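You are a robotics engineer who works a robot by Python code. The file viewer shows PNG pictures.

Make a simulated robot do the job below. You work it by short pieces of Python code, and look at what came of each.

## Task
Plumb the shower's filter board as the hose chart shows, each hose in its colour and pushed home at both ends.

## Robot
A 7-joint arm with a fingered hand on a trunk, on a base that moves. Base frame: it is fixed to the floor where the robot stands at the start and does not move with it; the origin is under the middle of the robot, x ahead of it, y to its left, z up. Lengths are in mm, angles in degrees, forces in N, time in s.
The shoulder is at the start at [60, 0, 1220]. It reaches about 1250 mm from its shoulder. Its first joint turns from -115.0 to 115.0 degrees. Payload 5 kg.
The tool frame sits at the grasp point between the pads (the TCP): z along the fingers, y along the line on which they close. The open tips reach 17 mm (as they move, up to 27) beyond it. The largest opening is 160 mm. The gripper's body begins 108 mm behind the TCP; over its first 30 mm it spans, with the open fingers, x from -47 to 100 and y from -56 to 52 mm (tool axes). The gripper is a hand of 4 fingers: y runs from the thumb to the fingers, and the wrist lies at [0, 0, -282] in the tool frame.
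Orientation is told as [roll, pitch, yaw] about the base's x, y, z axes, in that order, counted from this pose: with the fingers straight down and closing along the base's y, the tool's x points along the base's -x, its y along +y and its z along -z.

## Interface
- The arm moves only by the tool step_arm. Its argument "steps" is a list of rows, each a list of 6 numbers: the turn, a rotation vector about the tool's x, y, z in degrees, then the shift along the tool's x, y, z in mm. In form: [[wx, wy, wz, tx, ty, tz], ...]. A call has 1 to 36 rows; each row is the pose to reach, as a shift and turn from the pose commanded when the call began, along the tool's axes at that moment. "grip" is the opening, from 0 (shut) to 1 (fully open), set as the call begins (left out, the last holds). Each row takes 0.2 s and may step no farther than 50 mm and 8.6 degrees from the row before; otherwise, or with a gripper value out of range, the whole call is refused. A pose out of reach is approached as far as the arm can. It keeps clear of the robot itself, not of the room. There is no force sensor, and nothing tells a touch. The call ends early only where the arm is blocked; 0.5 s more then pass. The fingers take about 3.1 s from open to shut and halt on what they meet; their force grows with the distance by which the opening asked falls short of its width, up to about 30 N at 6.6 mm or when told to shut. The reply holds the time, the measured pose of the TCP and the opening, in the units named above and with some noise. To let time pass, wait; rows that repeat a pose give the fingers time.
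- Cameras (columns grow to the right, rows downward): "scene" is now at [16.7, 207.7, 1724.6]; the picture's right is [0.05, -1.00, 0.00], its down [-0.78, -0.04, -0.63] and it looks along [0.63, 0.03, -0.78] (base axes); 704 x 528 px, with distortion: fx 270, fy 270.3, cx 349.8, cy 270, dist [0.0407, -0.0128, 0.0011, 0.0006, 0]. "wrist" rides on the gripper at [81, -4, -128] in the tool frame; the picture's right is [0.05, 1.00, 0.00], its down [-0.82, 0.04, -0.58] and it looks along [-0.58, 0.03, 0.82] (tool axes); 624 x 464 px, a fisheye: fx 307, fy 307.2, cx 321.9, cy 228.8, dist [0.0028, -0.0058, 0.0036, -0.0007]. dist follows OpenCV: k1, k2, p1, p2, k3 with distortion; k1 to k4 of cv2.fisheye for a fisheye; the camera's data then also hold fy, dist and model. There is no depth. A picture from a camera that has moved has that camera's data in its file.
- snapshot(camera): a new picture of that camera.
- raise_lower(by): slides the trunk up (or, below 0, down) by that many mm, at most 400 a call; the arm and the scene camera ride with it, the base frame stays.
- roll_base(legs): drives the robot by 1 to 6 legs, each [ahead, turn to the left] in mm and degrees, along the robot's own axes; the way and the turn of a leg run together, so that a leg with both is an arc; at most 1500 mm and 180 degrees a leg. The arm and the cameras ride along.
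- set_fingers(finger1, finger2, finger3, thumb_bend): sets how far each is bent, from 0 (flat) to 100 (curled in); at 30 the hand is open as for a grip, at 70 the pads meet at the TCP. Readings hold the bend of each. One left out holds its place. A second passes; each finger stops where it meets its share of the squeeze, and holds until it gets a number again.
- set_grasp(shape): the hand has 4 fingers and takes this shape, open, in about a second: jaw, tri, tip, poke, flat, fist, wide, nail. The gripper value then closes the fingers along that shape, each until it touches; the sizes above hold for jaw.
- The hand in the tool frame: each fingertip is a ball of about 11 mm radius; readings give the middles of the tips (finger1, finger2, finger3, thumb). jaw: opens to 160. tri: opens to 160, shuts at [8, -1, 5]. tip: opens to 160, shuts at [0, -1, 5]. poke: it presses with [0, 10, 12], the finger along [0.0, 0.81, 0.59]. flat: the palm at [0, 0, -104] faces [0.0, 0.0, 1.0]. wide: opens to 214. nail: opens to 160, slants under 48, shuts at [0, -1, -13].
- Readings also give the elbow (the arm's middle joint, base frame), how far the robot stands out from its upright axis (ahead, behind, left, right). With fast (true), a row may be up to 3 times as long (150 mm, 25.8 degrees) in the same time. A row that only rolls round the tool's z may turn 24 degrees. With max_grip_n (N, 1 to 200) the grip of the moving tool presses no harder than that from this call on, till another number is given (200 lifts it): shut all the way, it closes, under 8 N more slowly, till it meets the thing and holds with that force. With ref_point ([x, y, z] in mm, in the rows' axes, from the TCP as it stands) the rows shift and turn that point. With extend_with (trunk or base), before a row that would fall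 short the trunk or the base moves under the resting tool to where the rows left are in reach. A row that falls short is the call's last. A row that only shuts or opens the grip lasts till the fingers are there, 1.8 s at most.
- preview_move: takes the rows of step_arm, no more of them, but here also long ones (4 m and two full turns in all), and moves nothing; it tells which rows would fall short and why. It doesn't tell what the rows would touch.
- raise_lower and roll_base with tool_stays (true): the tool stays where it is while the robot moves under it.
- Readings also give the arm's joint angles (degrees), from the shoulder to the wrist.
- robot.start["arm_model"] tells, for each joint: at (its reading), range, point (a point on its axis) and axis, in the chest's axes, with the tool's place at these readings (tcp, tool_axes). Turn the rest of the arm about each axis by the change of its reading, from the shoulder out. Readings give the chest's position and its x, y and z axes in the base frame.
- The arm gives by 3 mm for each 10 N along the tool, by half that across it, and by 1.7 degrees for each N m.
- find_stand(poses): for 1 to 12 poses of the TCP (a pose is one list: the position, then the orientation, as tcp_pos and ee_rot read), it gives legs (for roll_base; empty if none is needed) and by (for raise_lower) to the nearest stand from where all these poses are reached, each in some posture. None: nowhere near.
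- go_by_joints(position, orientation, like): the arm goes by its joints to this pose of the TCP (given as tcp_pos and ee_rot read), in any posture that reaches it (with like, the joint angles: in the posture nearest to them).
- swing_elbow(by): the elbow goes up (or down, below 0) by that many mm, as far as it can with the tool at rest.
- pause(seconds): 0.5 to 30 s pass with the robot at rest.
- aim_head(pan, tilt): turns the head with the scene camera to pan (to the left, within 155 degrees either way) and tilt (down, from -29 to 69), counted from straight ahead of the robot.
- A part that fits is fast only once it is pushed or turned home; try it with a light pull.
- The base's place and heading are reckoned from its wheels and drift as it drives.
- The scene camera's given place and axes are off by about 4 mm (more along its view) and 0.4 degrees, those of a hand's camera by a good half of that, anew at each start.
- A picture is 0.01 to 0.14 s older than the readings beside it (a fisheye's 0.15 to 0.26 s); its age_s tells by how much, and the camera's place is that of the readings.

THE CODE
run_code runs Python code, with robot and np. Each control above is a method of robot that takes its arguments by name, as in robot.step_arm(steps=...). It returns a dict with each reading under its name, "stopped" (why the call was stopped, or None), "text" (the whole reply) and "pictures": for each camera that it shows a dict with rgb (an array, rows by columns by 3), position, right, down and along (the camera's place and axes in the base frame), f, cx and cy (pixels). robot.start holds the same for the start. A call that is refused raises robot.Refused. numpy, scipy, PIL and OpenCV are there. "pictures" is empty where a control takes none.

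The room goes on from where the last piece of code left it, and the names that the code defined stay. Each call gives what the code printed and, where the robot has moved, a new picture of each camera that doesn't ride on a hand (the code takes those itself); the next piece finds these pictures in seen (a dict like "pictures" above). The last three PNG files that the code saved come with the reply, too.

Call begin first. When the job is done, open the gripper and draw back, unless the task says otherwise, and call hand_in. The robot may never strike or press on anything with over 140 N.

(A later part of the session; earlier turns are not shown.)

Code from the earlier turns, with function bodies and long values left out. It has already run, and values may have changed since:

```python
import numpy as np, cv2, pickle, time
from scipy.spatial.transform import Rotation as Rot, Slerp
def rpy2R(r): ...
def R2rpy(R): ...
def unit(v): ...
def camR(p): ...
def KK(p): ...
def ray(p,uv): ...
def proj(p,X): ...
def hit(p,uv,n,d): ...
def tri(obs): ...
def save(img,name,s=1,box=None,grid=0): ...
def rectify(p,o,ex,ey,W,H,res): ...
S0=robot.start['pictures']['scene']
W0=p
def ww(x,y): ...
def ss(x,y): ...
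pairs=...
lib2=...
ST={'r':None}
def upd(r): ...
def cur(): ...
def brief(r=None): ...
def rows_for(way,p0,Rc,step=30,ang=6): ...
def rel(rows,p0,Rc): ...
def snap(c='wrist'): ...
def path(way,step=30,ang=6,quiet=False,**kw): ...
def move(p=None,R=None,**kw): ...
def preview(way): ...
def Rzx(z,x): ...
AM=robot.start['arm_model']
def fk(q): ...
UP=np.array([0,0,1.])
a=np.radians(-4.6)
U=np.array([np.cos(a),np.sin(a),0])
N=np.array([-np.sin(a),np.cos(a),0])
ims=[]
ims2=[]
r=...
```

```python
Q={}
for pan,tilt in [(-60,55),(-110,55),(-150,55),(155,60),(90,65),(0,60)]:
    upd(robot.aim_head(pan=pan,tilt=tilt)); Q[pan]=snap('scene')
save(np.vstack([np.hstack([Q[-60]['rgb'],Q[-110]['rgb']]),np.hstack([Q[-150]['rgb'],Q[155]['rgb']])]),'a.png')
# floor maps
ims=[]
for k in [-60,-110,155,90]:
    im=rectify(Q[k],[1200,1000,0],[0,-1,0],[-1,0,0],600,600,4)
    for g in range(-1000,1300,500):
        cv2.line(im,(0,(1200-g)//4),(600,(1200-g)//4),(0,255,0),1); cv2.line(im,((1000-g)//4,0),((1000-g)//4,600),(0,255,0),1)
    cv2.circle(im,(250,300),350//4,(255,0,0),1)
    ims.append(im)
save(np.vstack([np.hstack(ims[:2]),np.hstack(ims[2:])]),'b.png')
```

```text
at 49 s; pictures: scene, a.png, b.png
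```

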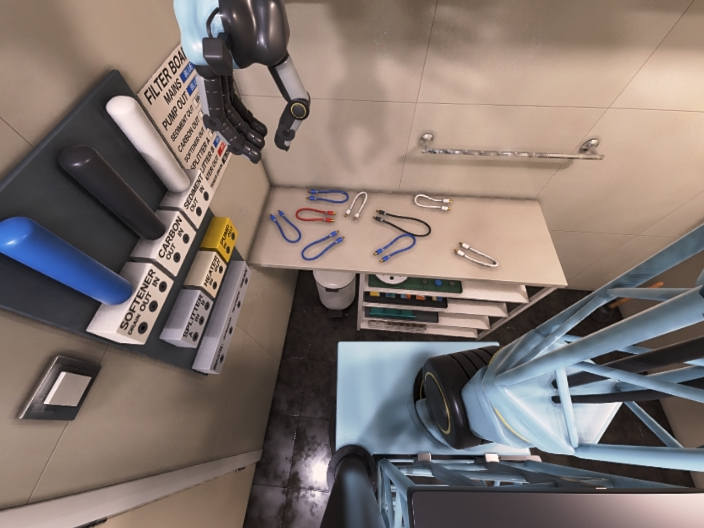

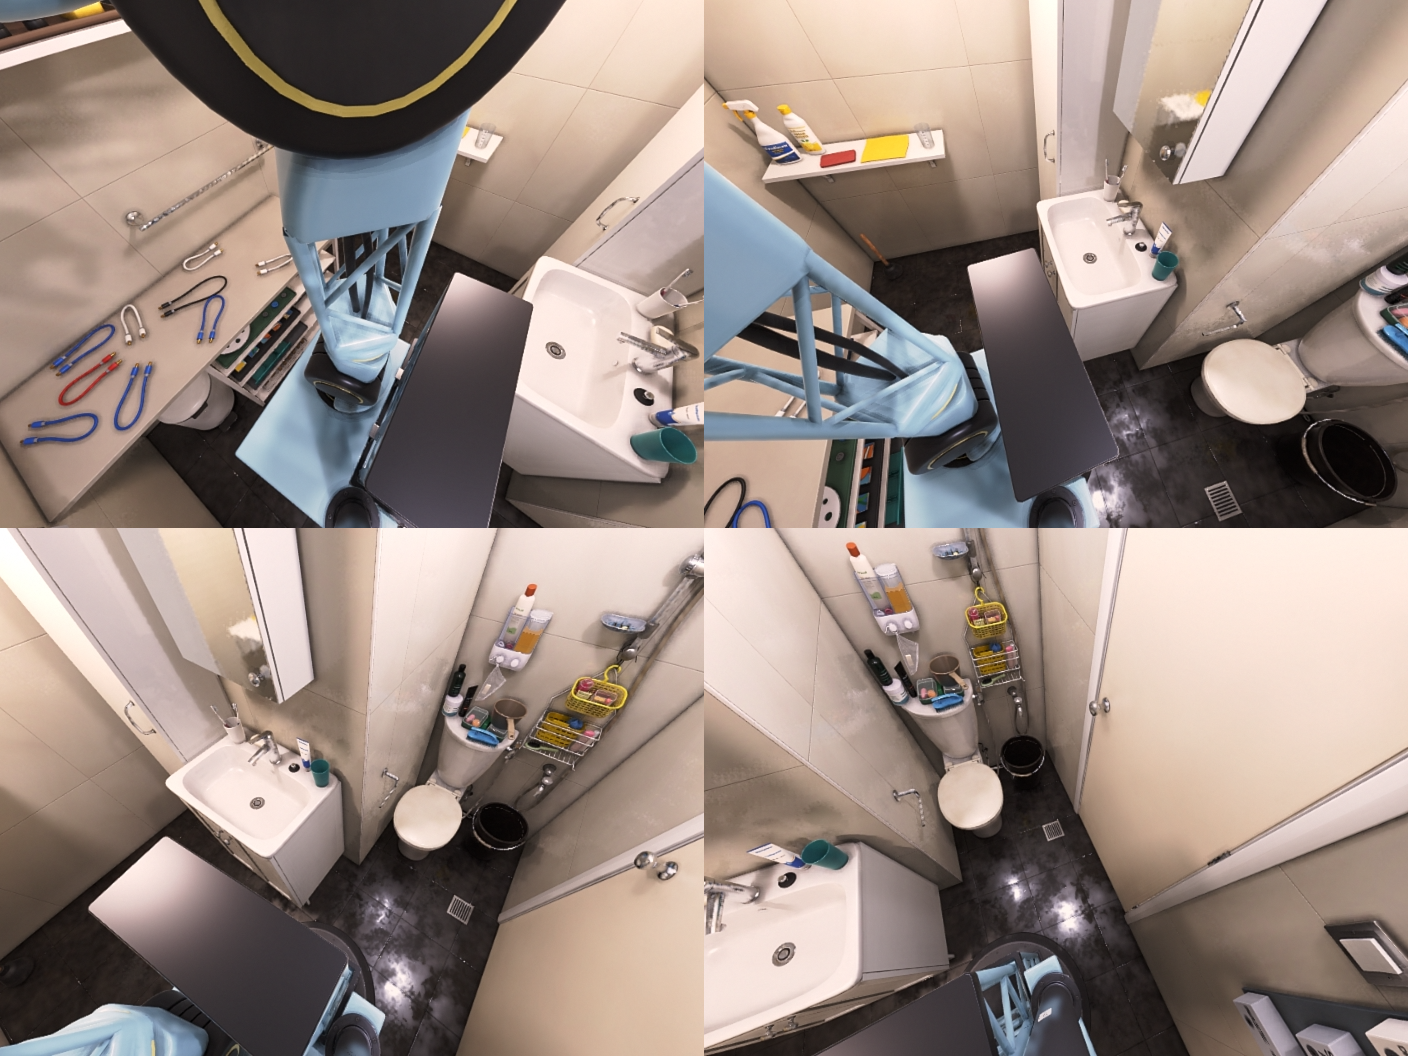

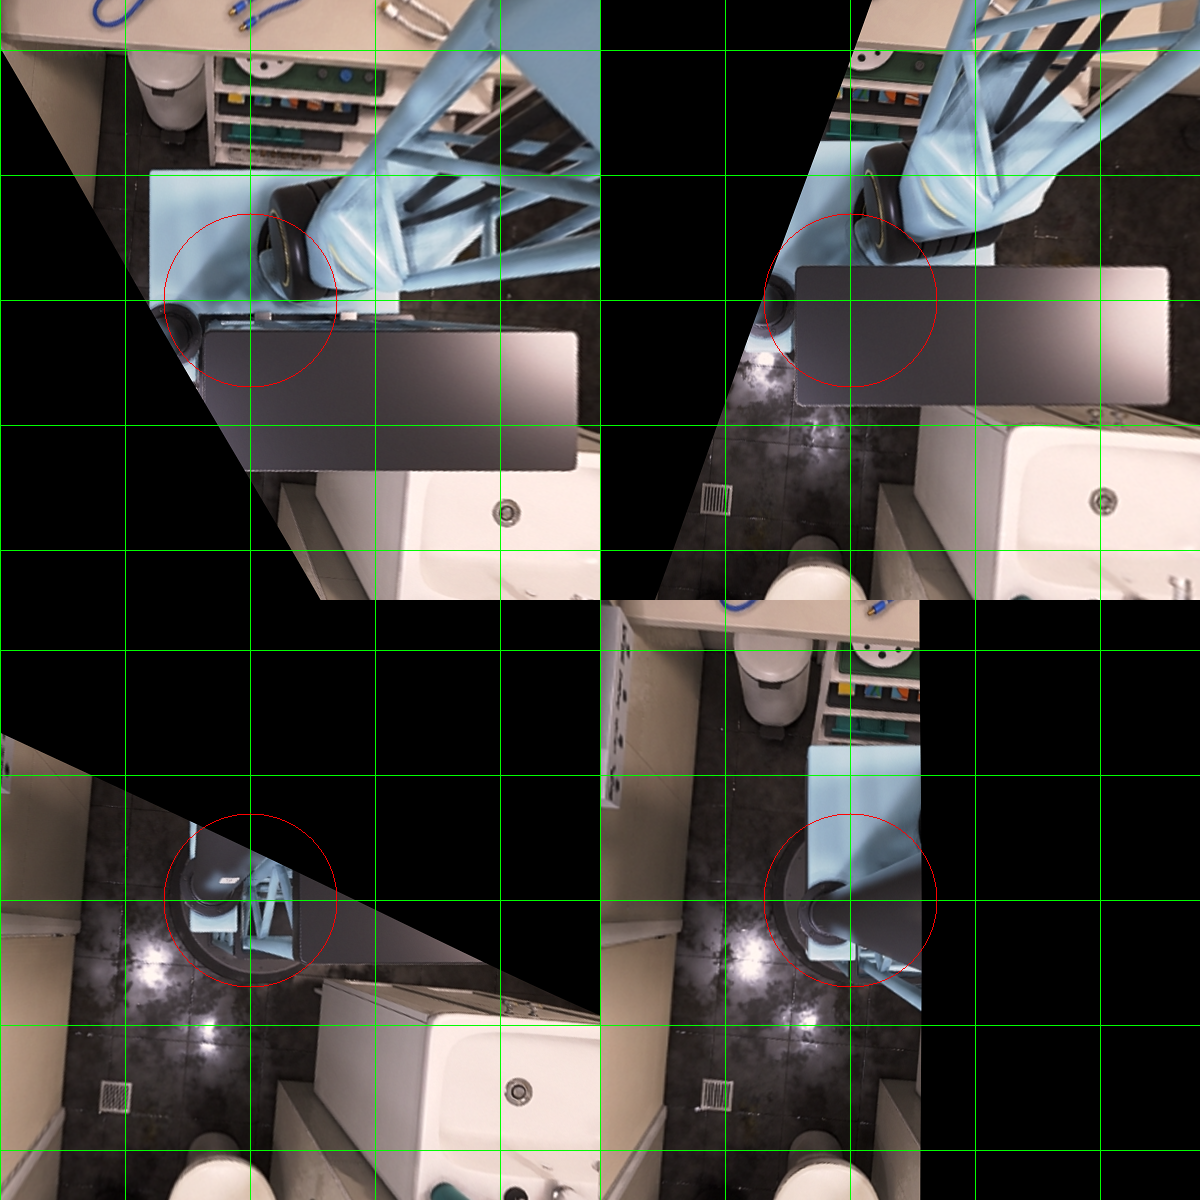

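```python
upd(robot.step_arm(steps=[[0]*6],grip=1.0))
upd(robot.aim_head(pan=10,tilt=50))
def camlook(along,down):
    # tool orientation for which the wrist camera has these axes
    a=unit(along); d=np.array(down,float); d=unit(d-a*(d@a)); Rc=np.array([np.cross(d,a),d,a]).T
    return Rc@RCT.T
R_=rpy2R(robot.start['ee_rot']); RCT=R_.T@camR(W0); PCT=R_.T@(W0['position']-np.array(robot.start['tcp_pos']))
print(RCT,PCT)
Rd=rpy2R([0,0,0])
way=[(np.array([560,250,1250.]),Rd),(np.array([640,250,1020.]),rpy2R([0,15,0]))]
print(preview(way))
path(way)
w=snap(); save(w['rgb'],'a.png',2)
BP=[w]
```

```text
[[ 0.05 -0.82 -0.58]
 [ 1.    0.04  0.03]
 [-0.   -0.58  0.82]] [  82.     -4.82 -127.49]
every row is in reach
fingertips at the last pose, as now bent (base frame): [[611.0, 342.0, 1020.0], [640.0, 341.0, 1013.0], [669.0, 342.0, 1006.0], [641.0, 158.0, 1015.0]]
t 56.5 pos [ 641.5  249.9 1019.1] rot [ 0.  15.1  0. ] open 159.8 q [ -5.9  40.1  20.9  96.3  -8.3  59.9 -61.1] elbow [ 412.1   52.3 1577.2] chestz 1219.9 stop None
at 56 s; pictures: scene, a.png
```

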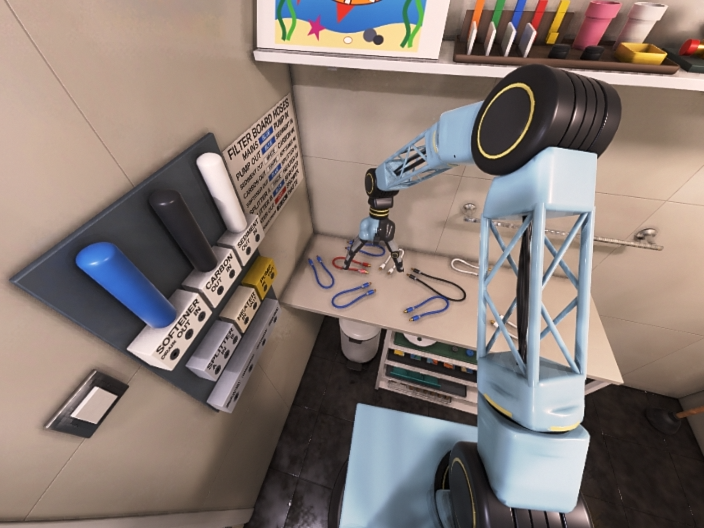

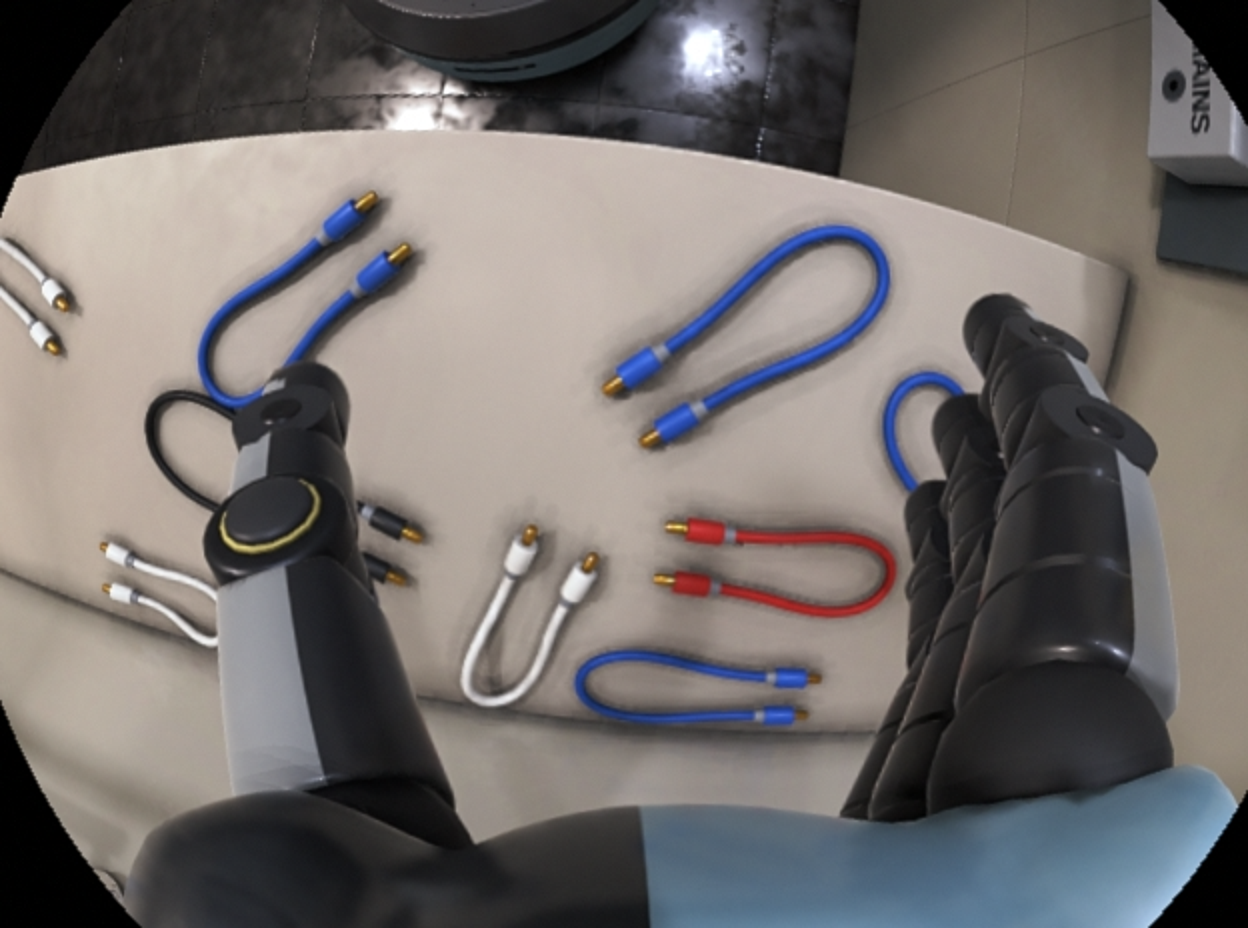

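```python
def shot():
    upd(robot.pause(seconds=0.5))
    w=snap(); w['tcp'],w['R']=cur(); w['q']=ST['r']['joint angles']; return w
BP=[shot()]
for p_,rr in [([660,260,880],[0,20,0]),([740,330,1000],[0,15,0]),([720,60,1000],[0,15,0]),([660,-180,1000],[0,15,0])]:
    if not move(p_,rpy2R(rr)): break
    BP.append(shot())
save(BP[1]['rgb'],'a.png',2,grid=50)
save(np.vstack([np.hstack([BP[2]['rgb'],BP[3]['rgb']]),np.hstack([BP[4]['rgb'],BP[0]['rgb']])]),'b.png')
```

```text
t 58.4 pos [659.8 261.1 880.2] rot [-0.1 20.3  0. ] open 159.8 q [ -7.7  55.4  19.1  88.4 -10.   57.6 -61.7] elbow [ 487.4   74.4 1470.4] chestz 1219.9 stop None
t 60.5 pos [740.3 330.6 998.5] rot [-0.2 14.9 -0.1] open 159.8 q [-12.5  53.   19.9  73.   -9.9  69.8 -58.7] elbow [ 471.4  107.1 1489.2] chestz 1219.8 stop None
t 63.4 pos [ 719.    59.3 1000.4] rot [ 0.1 14.8  0. ] open 159.8 q [  7.9  43.9  18.2  90.8 -12.   62.2 -76. ] elbow [ 434.2  -37.1 1550.1] chestz 1219.8 stop None
t 66.1 pos [ 664.2 -181.5  999.9] rot [ 0.1 15.3  0.1] open 159.8 q [ 25.8  40.7  15.   96.7 -15.   59.6 -93.8] elbow [ 384.6 -144.1 1571.5] chestz 1219.8 stop None
at 67 s; pictures: scene, a.png, b.png
```

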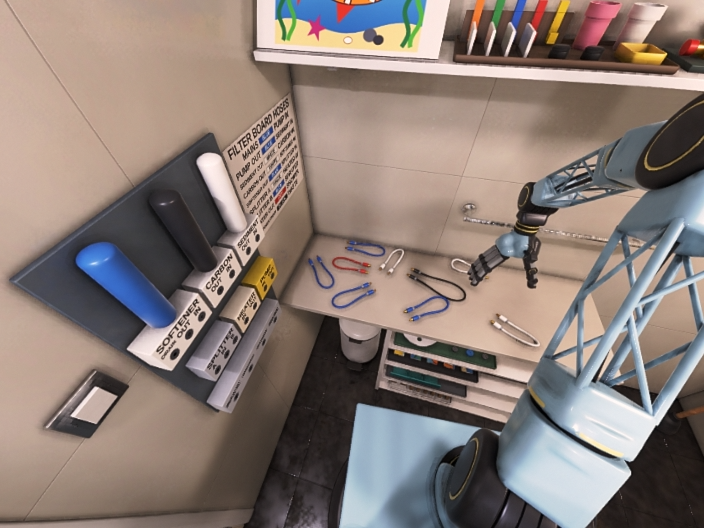

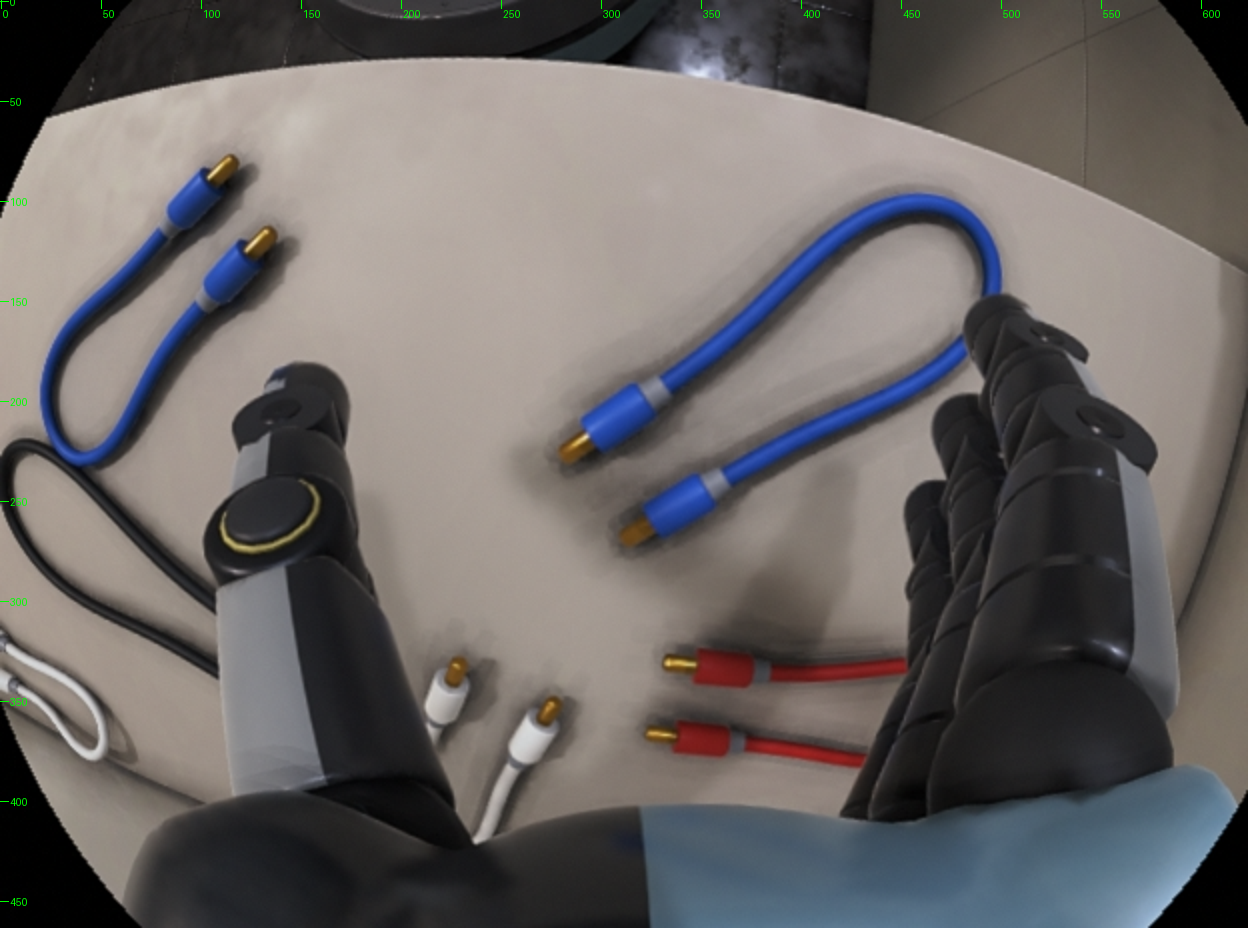

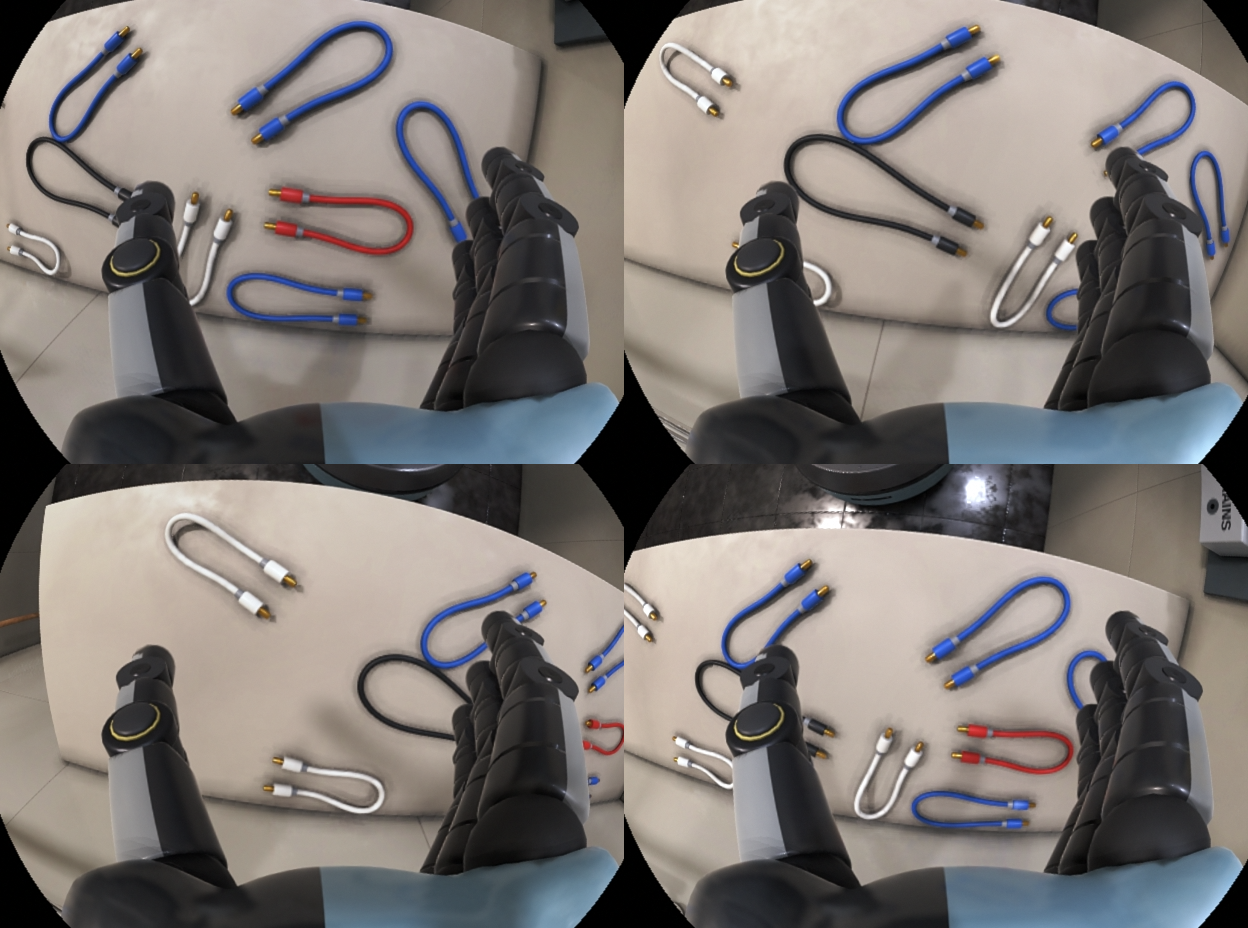

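```python
print(tri([(BP[1],(326.5,194.5)),(BP[0],(329.5,176.5)),(BP[2],(262.5,89.5)),(BP[3],(494,126))]))
print(tri([(BP[1],(357.5,241.5)),(BP[0],(349,204)),(BP[2],(284,121))]))
print(tri([(BP[1],(380.5,335)),(BP[0],(365,267.5)),(BP[2],(305.5,197))]))
for i,(c,n) in enumerate([([560,400,809],'a.png')]):
    pass
im=[rectify(BP[k],[560,120,809],[0,1,0],[1,0,0],1000,900,.5) for k in (2,)]
save(im[0],'a.png',1,grid=100)
im=[rectify(BP[k],[500,-400,809],[0,1,0],[1,0,0],1100,900,.5) for k in (3,4)]
save(np.hstack([im[1][:,:550],im[0][:,550:]]),'b.png',1,grid=100)
save(rectify(BP[1],[640,210,809],[0,1,0],[1,0,0],1000,900,.1),'c.png',1,grid=100)
```

```text
(array([661.78, 263.58, 812.14]), array([1.69, 1.12, 2.14, 2.25]))
(array([697.64, 288.8 , 804.87]), array([1.83, 1.2 , 0.16]))
(array([780.66, 316.11, 810.87]), array([0.86, 0.98, 0.54]))
at 67 s; pictures: a.png, b.png, c.png
```

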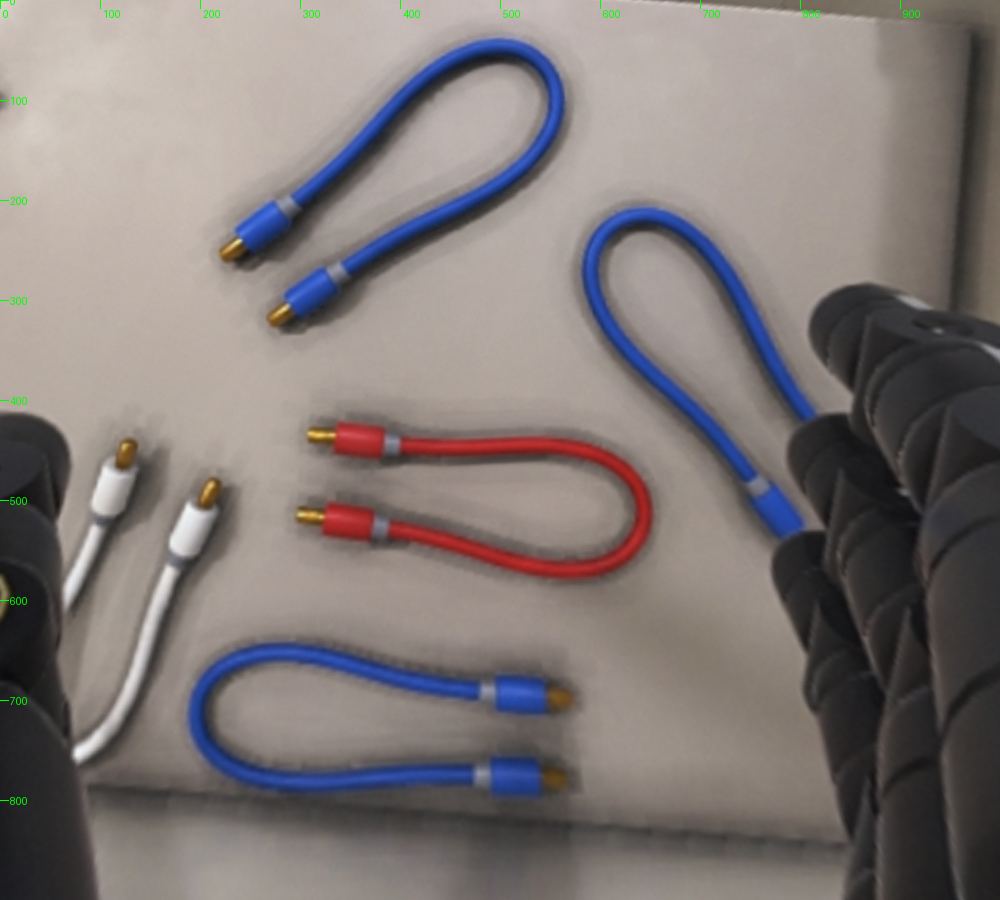

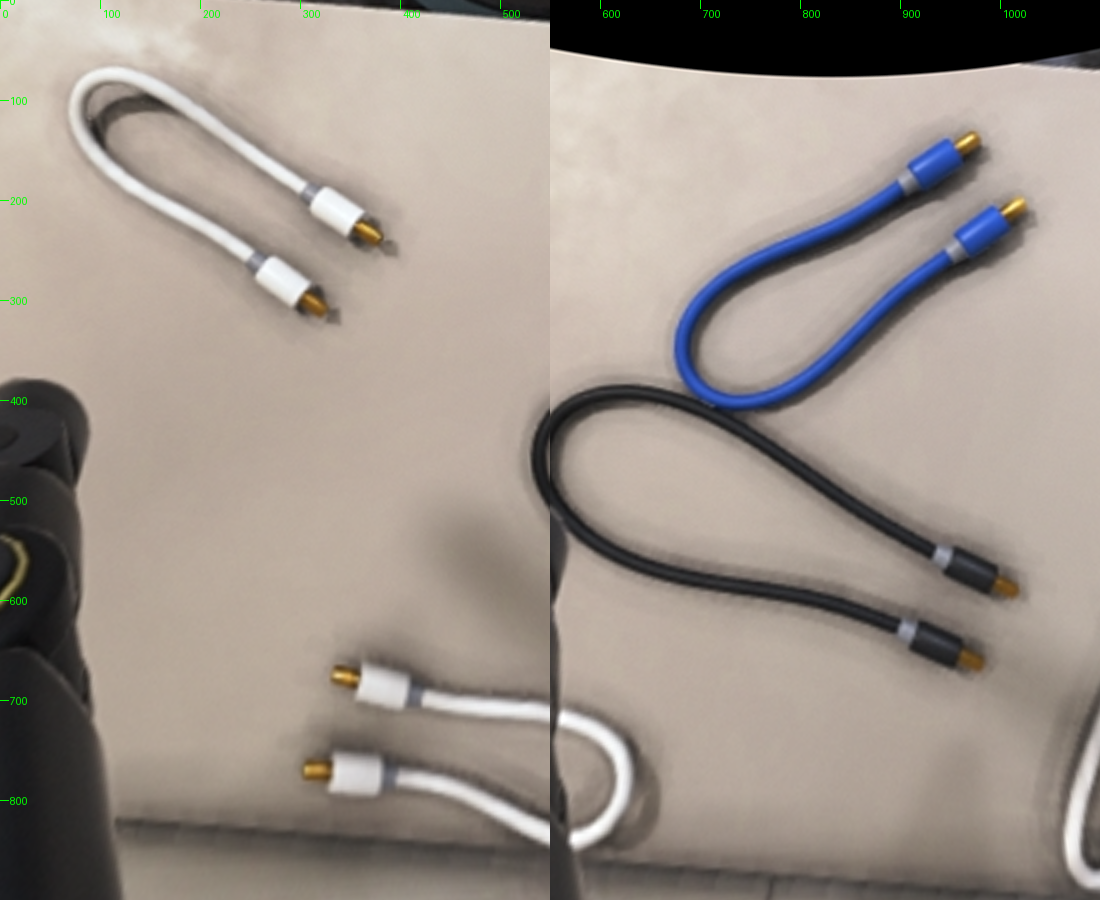

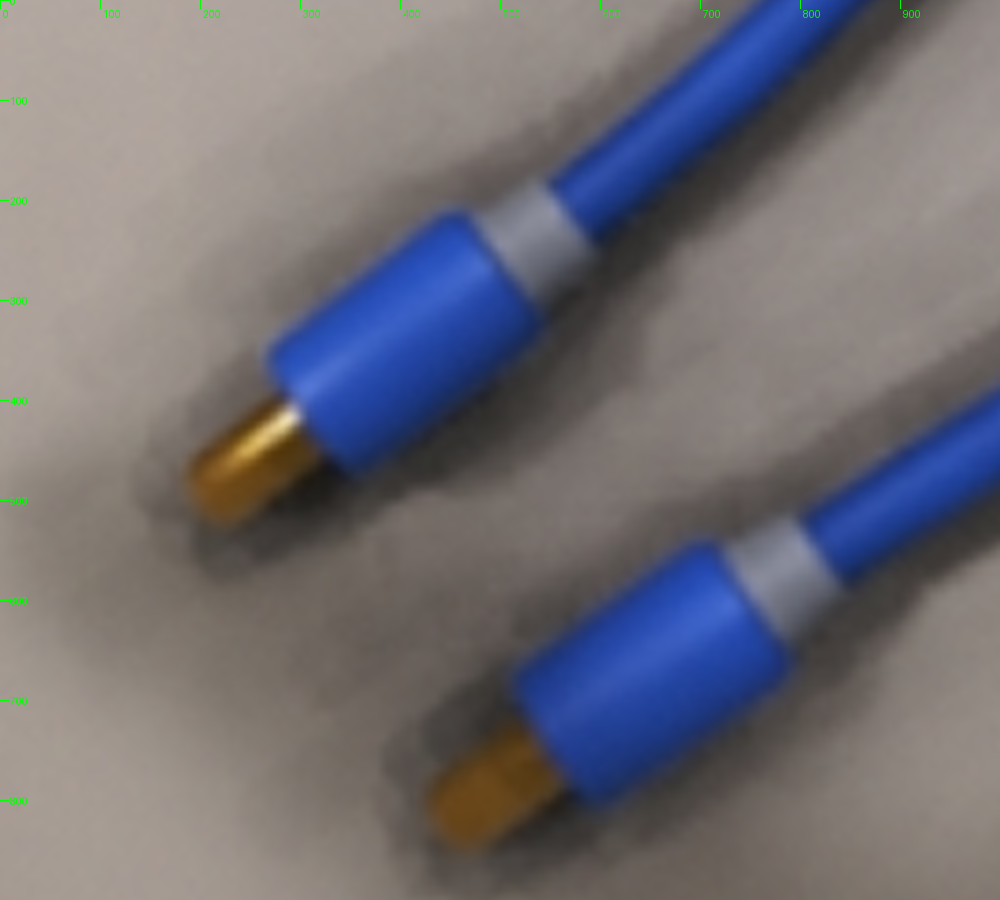

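```python
def Rplug(d,m,al):
    """tool orientation: plug points along d, hand lies on side m, al = angle between tool z and plug"""
    d=unit(d); m=np.array(m,float); m=unit(m-d*(m@d)); a=np.radians(al)
    return Rzx(np.cos(a)*d-np.sin(a)*m, -np.sin(a)*d-np.cos(a)*m)
upd(robot.aim_head(pan=50,tilt=50))
way=[(np.array([600,150,1150.]),rpy2R([0,0,30])),(np.array([520,380,1130.]),Rplug(N,UP,50))]
print(preview(way))
path(way)
BB=[shot()]
save(BB[0]['rgb'],'a.png',2,grid=50)
```

```text
every row is in reach
fingertips at the last pose, as now bent (base frame): [[424.0, 369.0, 1106.0], [427.0, 392.0, 1126.0], [427.0, 414.0, 1146.0], [609.0, 376.0, 1129.0]]
t 73.5 pos [ 517.2  380.7 1131.3] rot [ -0.6 -40.   85.8] open 159.8 q [  33.4   34.2   70.9  127.8    3.8   15.9 -152.1] elbow [ 324.2 -127.2 1623.9] chestz 1218.5 stop None
at 74 s; pictures: scene, a.png
```

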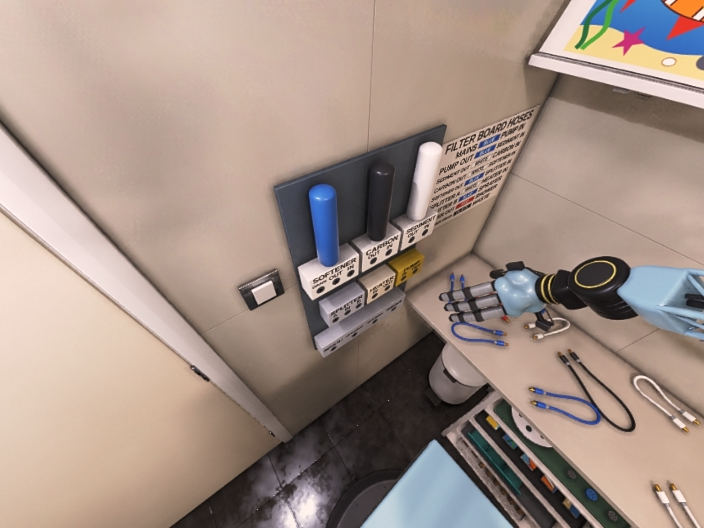

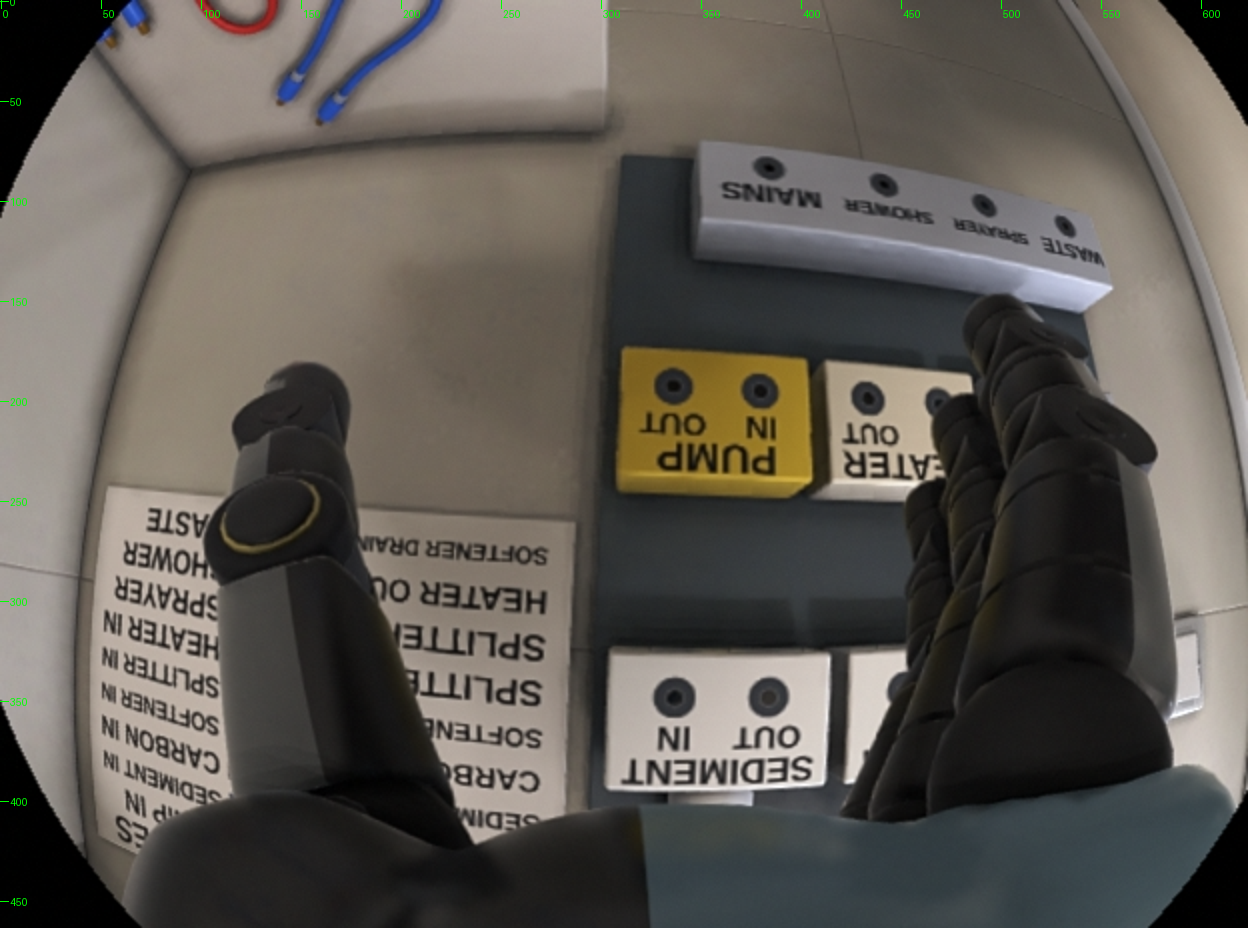

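```python
Rv=Rplug(N,UP,50)
for p_ in [[690,380,1290],[480,420,1240],[330,430,1240],[300,430,1080],[440,420,980]]:
    t=preview([(np.array(p_,float),Rv)])
    if not t.startswith('every'): print(p_,t); continue
    if not move(p_,Rv): break
    BB.append(shot())
ch=rectify(BB[1],np.array([560,620,1480.]),U,-UP,900,800,.5)
save(ch,'a.png')
L=[b['rgb'][::-1,::-1] for b in BB[2:]]
while len(L)<4: L.append(L[0]*0)
save(np.vstack([np.hstack(L[:2]),np.hstack(L[2:4])]),'b.png')
```

```text
t 76.0 pos [ 689.9  380.4 1288.9] rot [  0.3 -40.   85.4] open 159.8 q [  28.1   36.1   67.3   95.9    0.1   44.8 -148.1] elbow [ 349.9 -108.9 1610.2] chestz 1219.1 stop None
t 78.6 pos [ 478.4  420.1 1240.6] rot [ -0.1 -39.9  85.4] open 159.8 q [  41.4   24.1   85.6  124.3   10.2   25.2 -146.2] elbow [ 246.  -106.4 1674.8] chestz 1219.2 stop None
t 80.7 pos [ 331.4  430.7 1239.1] rot [  0.  -39.9  85.4] open 159.8 q [  62.9   19.5  117.4  137.6   14.    18.1 -136.8] elbow [ 160.  -115.  1693.5] chestz 1219.0 stop None
[300, 430, 1080] would fall short: row 1 (row 1: joint 4 at its end (1 is at the shoulder); short by 31.0 mm and 0.0 degrees; the last pose is in reach with the trunk moved by -50.0 mm; with extend_with the robot looks for a place from which the rows are in reach)
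fingertips at the last pose, as now bent (base frame): [[209.0, 419.0, 1056.0], [212.0, 442.0, 1076.0], [212.0, 464.0, 1096.0], [394.0, 424.0, 1078.0]]
t 83.8 pos [440.  420.6 980. ] rot [  0.3 -40.2  85.1] open 159.8 q [  12.9   44.4   53.4  136.5   -2.9   -8.8 -148.1] elbow [ 425.6  -48.  1558. ] chestz 1218.8 stop None
at 84 s; pictures: scene, a.png, b.png
```

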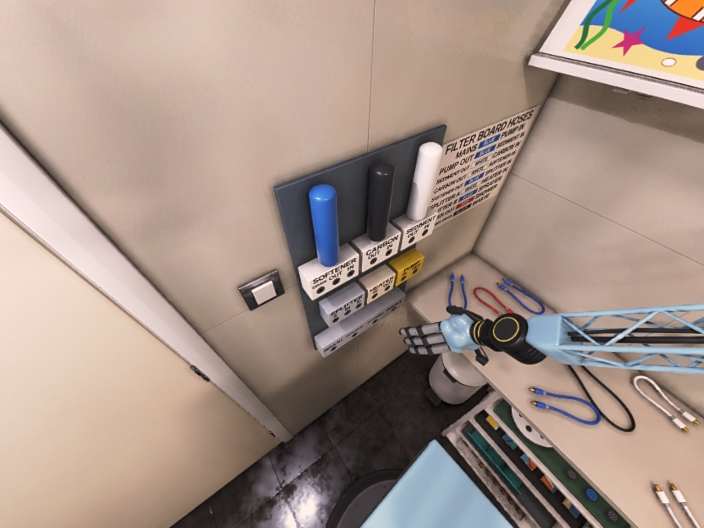

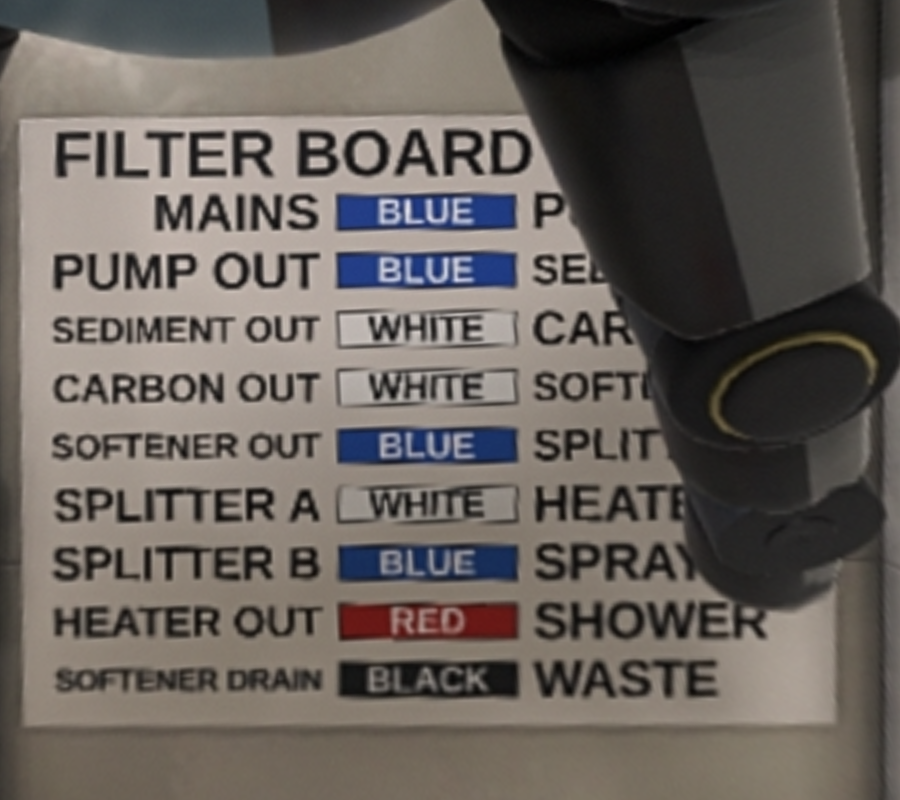

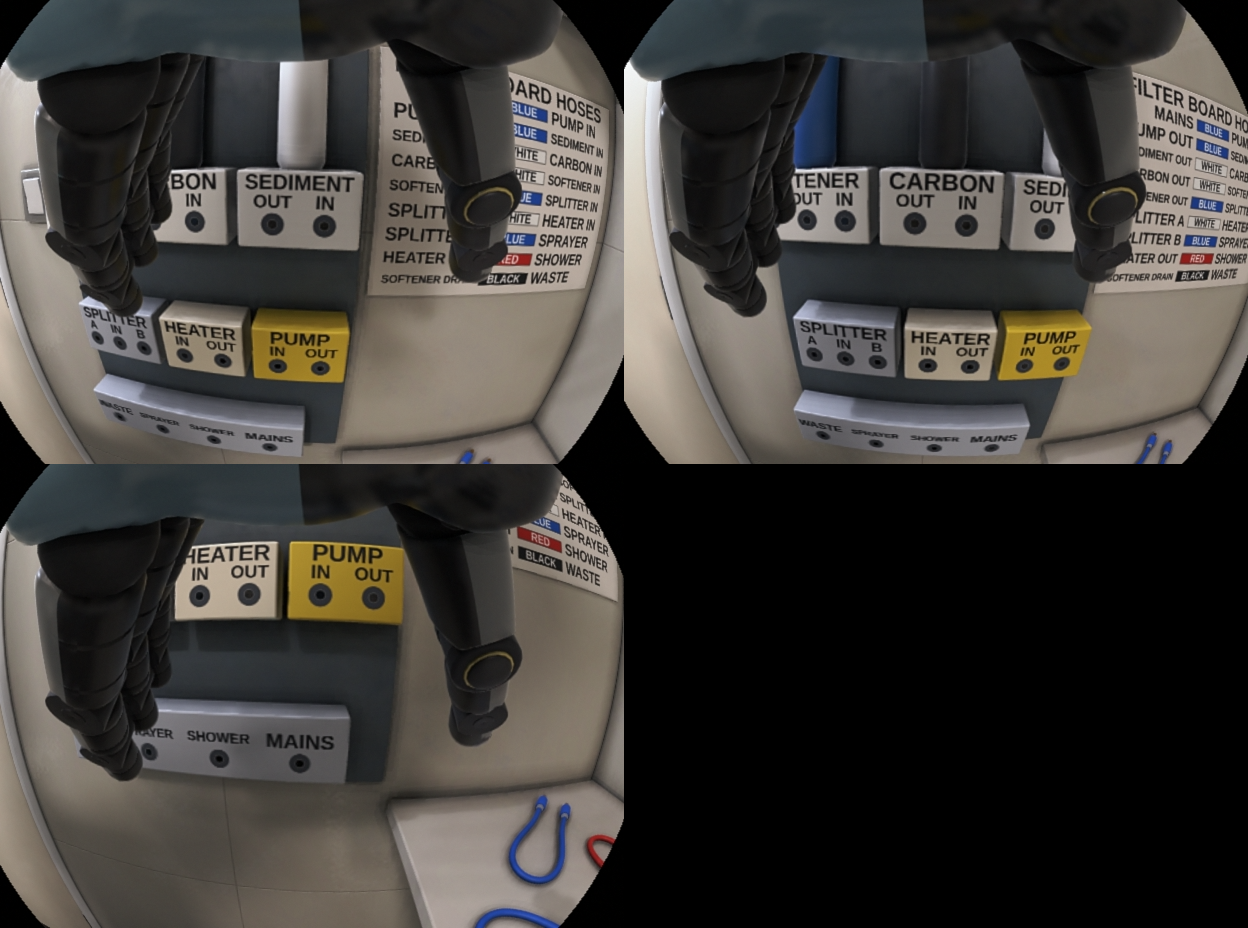

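```python
D0=np.array([377.2,572.25,0])@N
O=N*D0
def B(u,z,d=0): return O+U*u+UP*z-N*d      # d = distance out from the port face
def toB(X): X=np.array(X)-O; return np.array([X@U,X[...,2],-(X@N)]).T
save(rectify(BB[3],B(80,1300),U,-UP,960,960,.5),'a.png',grid=100)
s_=seen['scene']
save(rectify(s_,B(80,1300),U,-UP,960,960,.5),'b.png',grid=100)
save(BB[4]['rgb'][::-1,::-1],'c.png',6,(260,90,420,190))
```

```text
at 84 s; pictures: a.png, b.png, c.png
```

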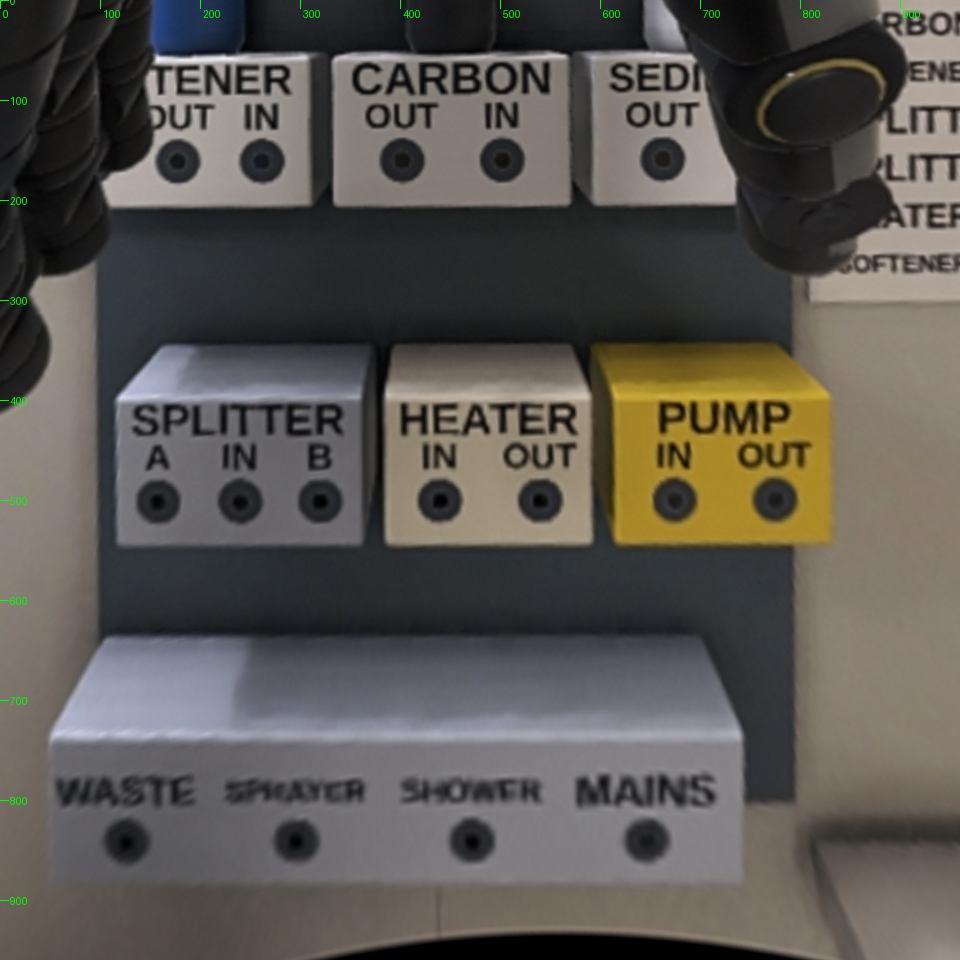

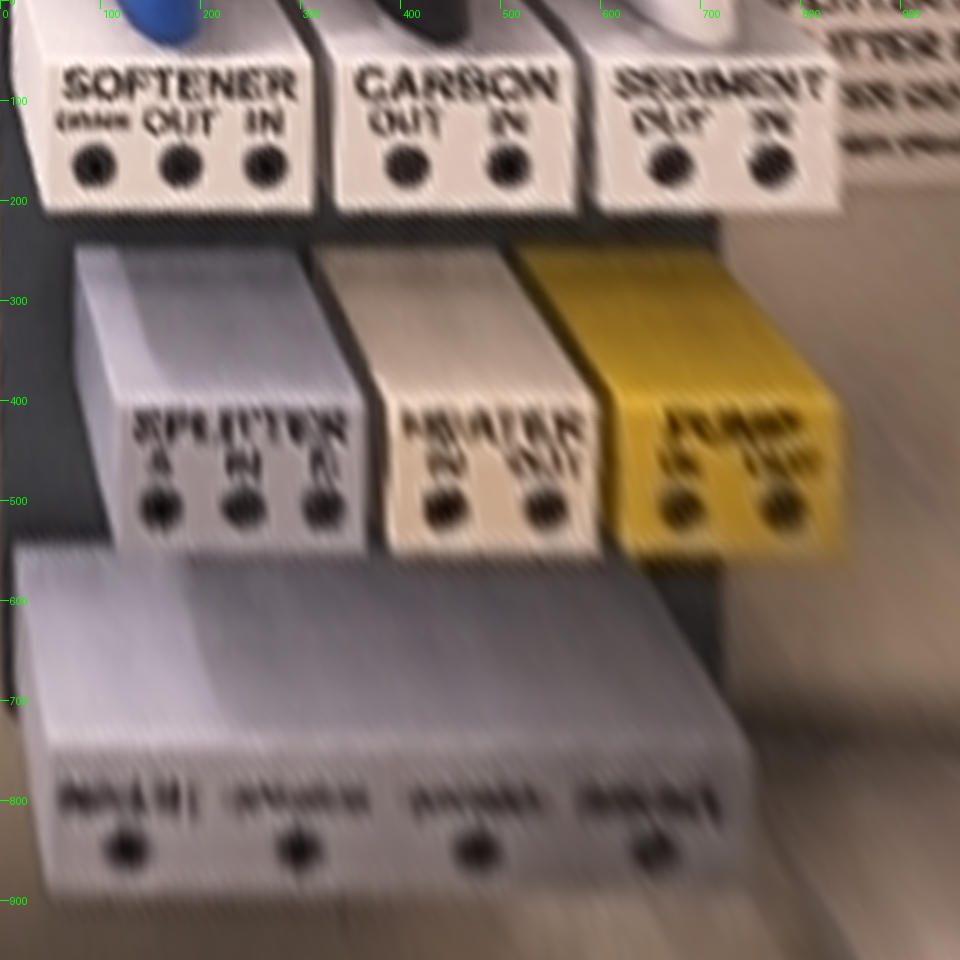

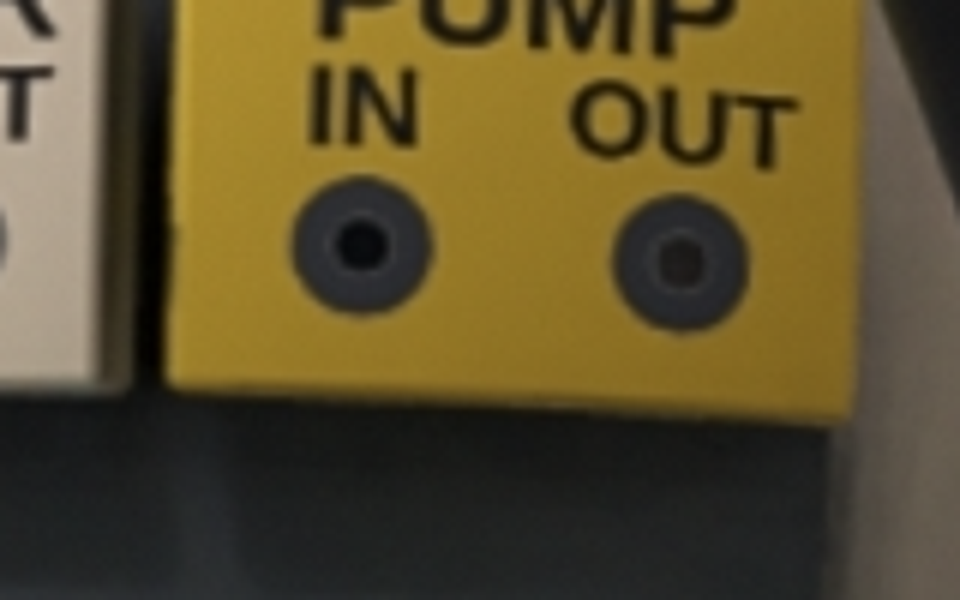

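```python
move([450,380,1150])
ims=[]
def show(r): print(r['shape'],r['opening'],r['bend'],r['fingertips'])
for f in [dict(finger1=0,finger2=55,finger3=0,thumb_bend=55),dict(finger1=0,finger2=60,finger3=100,thumb_bend=60),dict(finger1=100,finger2=64,finger3=100,thumb_bend=64),dict(finger1=85,finger2=66,finger3=85,thumb_bend=66)]:
    r=upd(robot.set_fingers(**f)); show(r)
    r=upd(robot.pause(seconds=1.5)); show(r)
    ims.append(snap()['rgb'])
save(np.vstack([np.hstack(ims[:2]),np.hstack(ims[2:])]),'a.png')
```

```text
t 85.9 pos [ 450.8  378.9 1150.8] rot [  0.2 -40.   85. ] open 159.8 q [  41.    30.6   81.9  135.     2.9   13.6 -145.5] elbow [ 284.7 -136.2 1648.7] chestz 1219.4 stop None
fingers 187.8 [1.0, 47.0, 1.0, 35.0] [[30.6, 126.3, -15.8], [-0.5, 55.7, 10.3], [-30.2, 125.1, -15.6], [0.2, -72.5, 9.0]]
fingers 157.5 [1.0, 55.0, 1.0, 55.0] [[30.6, 126.3, -15.8], [-0.4, 40.3, 7.3], [-30.2, 125.1, -15.6], [-0.2, -42.6, 4.7]]
fingers 147.7 [1.0, 60.0, 36.0, 60.0] [[30.6, 126.3, -15.8], [-0.7, 31.2, 6.7], [-30.3, 76.9, 12.2], [0.2, -33.5, 4.6]]
fingers 147.7 [1.0, 60.0, 74.0, 60.0] [[30.6, 126.3, -15.8], [-0.7, 31.2, 6.7], [-30.3, -3.3, 5.7], [0.2, -33.5, 4.6]]
fingers 86.5 [39.0, 64.0, 83.0, 64.0] [[30.2, 72.1, 12.4], [-0.3, 23.3, 6.5], [-28.8, -19.3, -11.9], [0.3, -25.8, 3.8]]
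fingers 20.3 [76.0, 64.0, 93.0, 64.0] [[30.2, -7.0, 0.7], [-0.3, 23.3, 6.5], [-30.5, -25.3, -36.4], [0.3, -25.8, 3.8]]
fingers 21.3 [82.0, 66.0, 85.0, 66.0] [[30.2, -13.6, -14.2], [0.2, 18.5, 6.7], [-30.3, -15.8, -21.0], [-0.5, -21.7, 3.6]]
fingers 24.1 [85.0, 66.0, 85.0, 66.0] [[30.0, -15.3, -20.0], [0.2, 18.5, 6.7], [-30.3, -15.8, -21.0], [-0.5, -21.7, 3.6]]
at 97 s; pictures: scene, a.png
```

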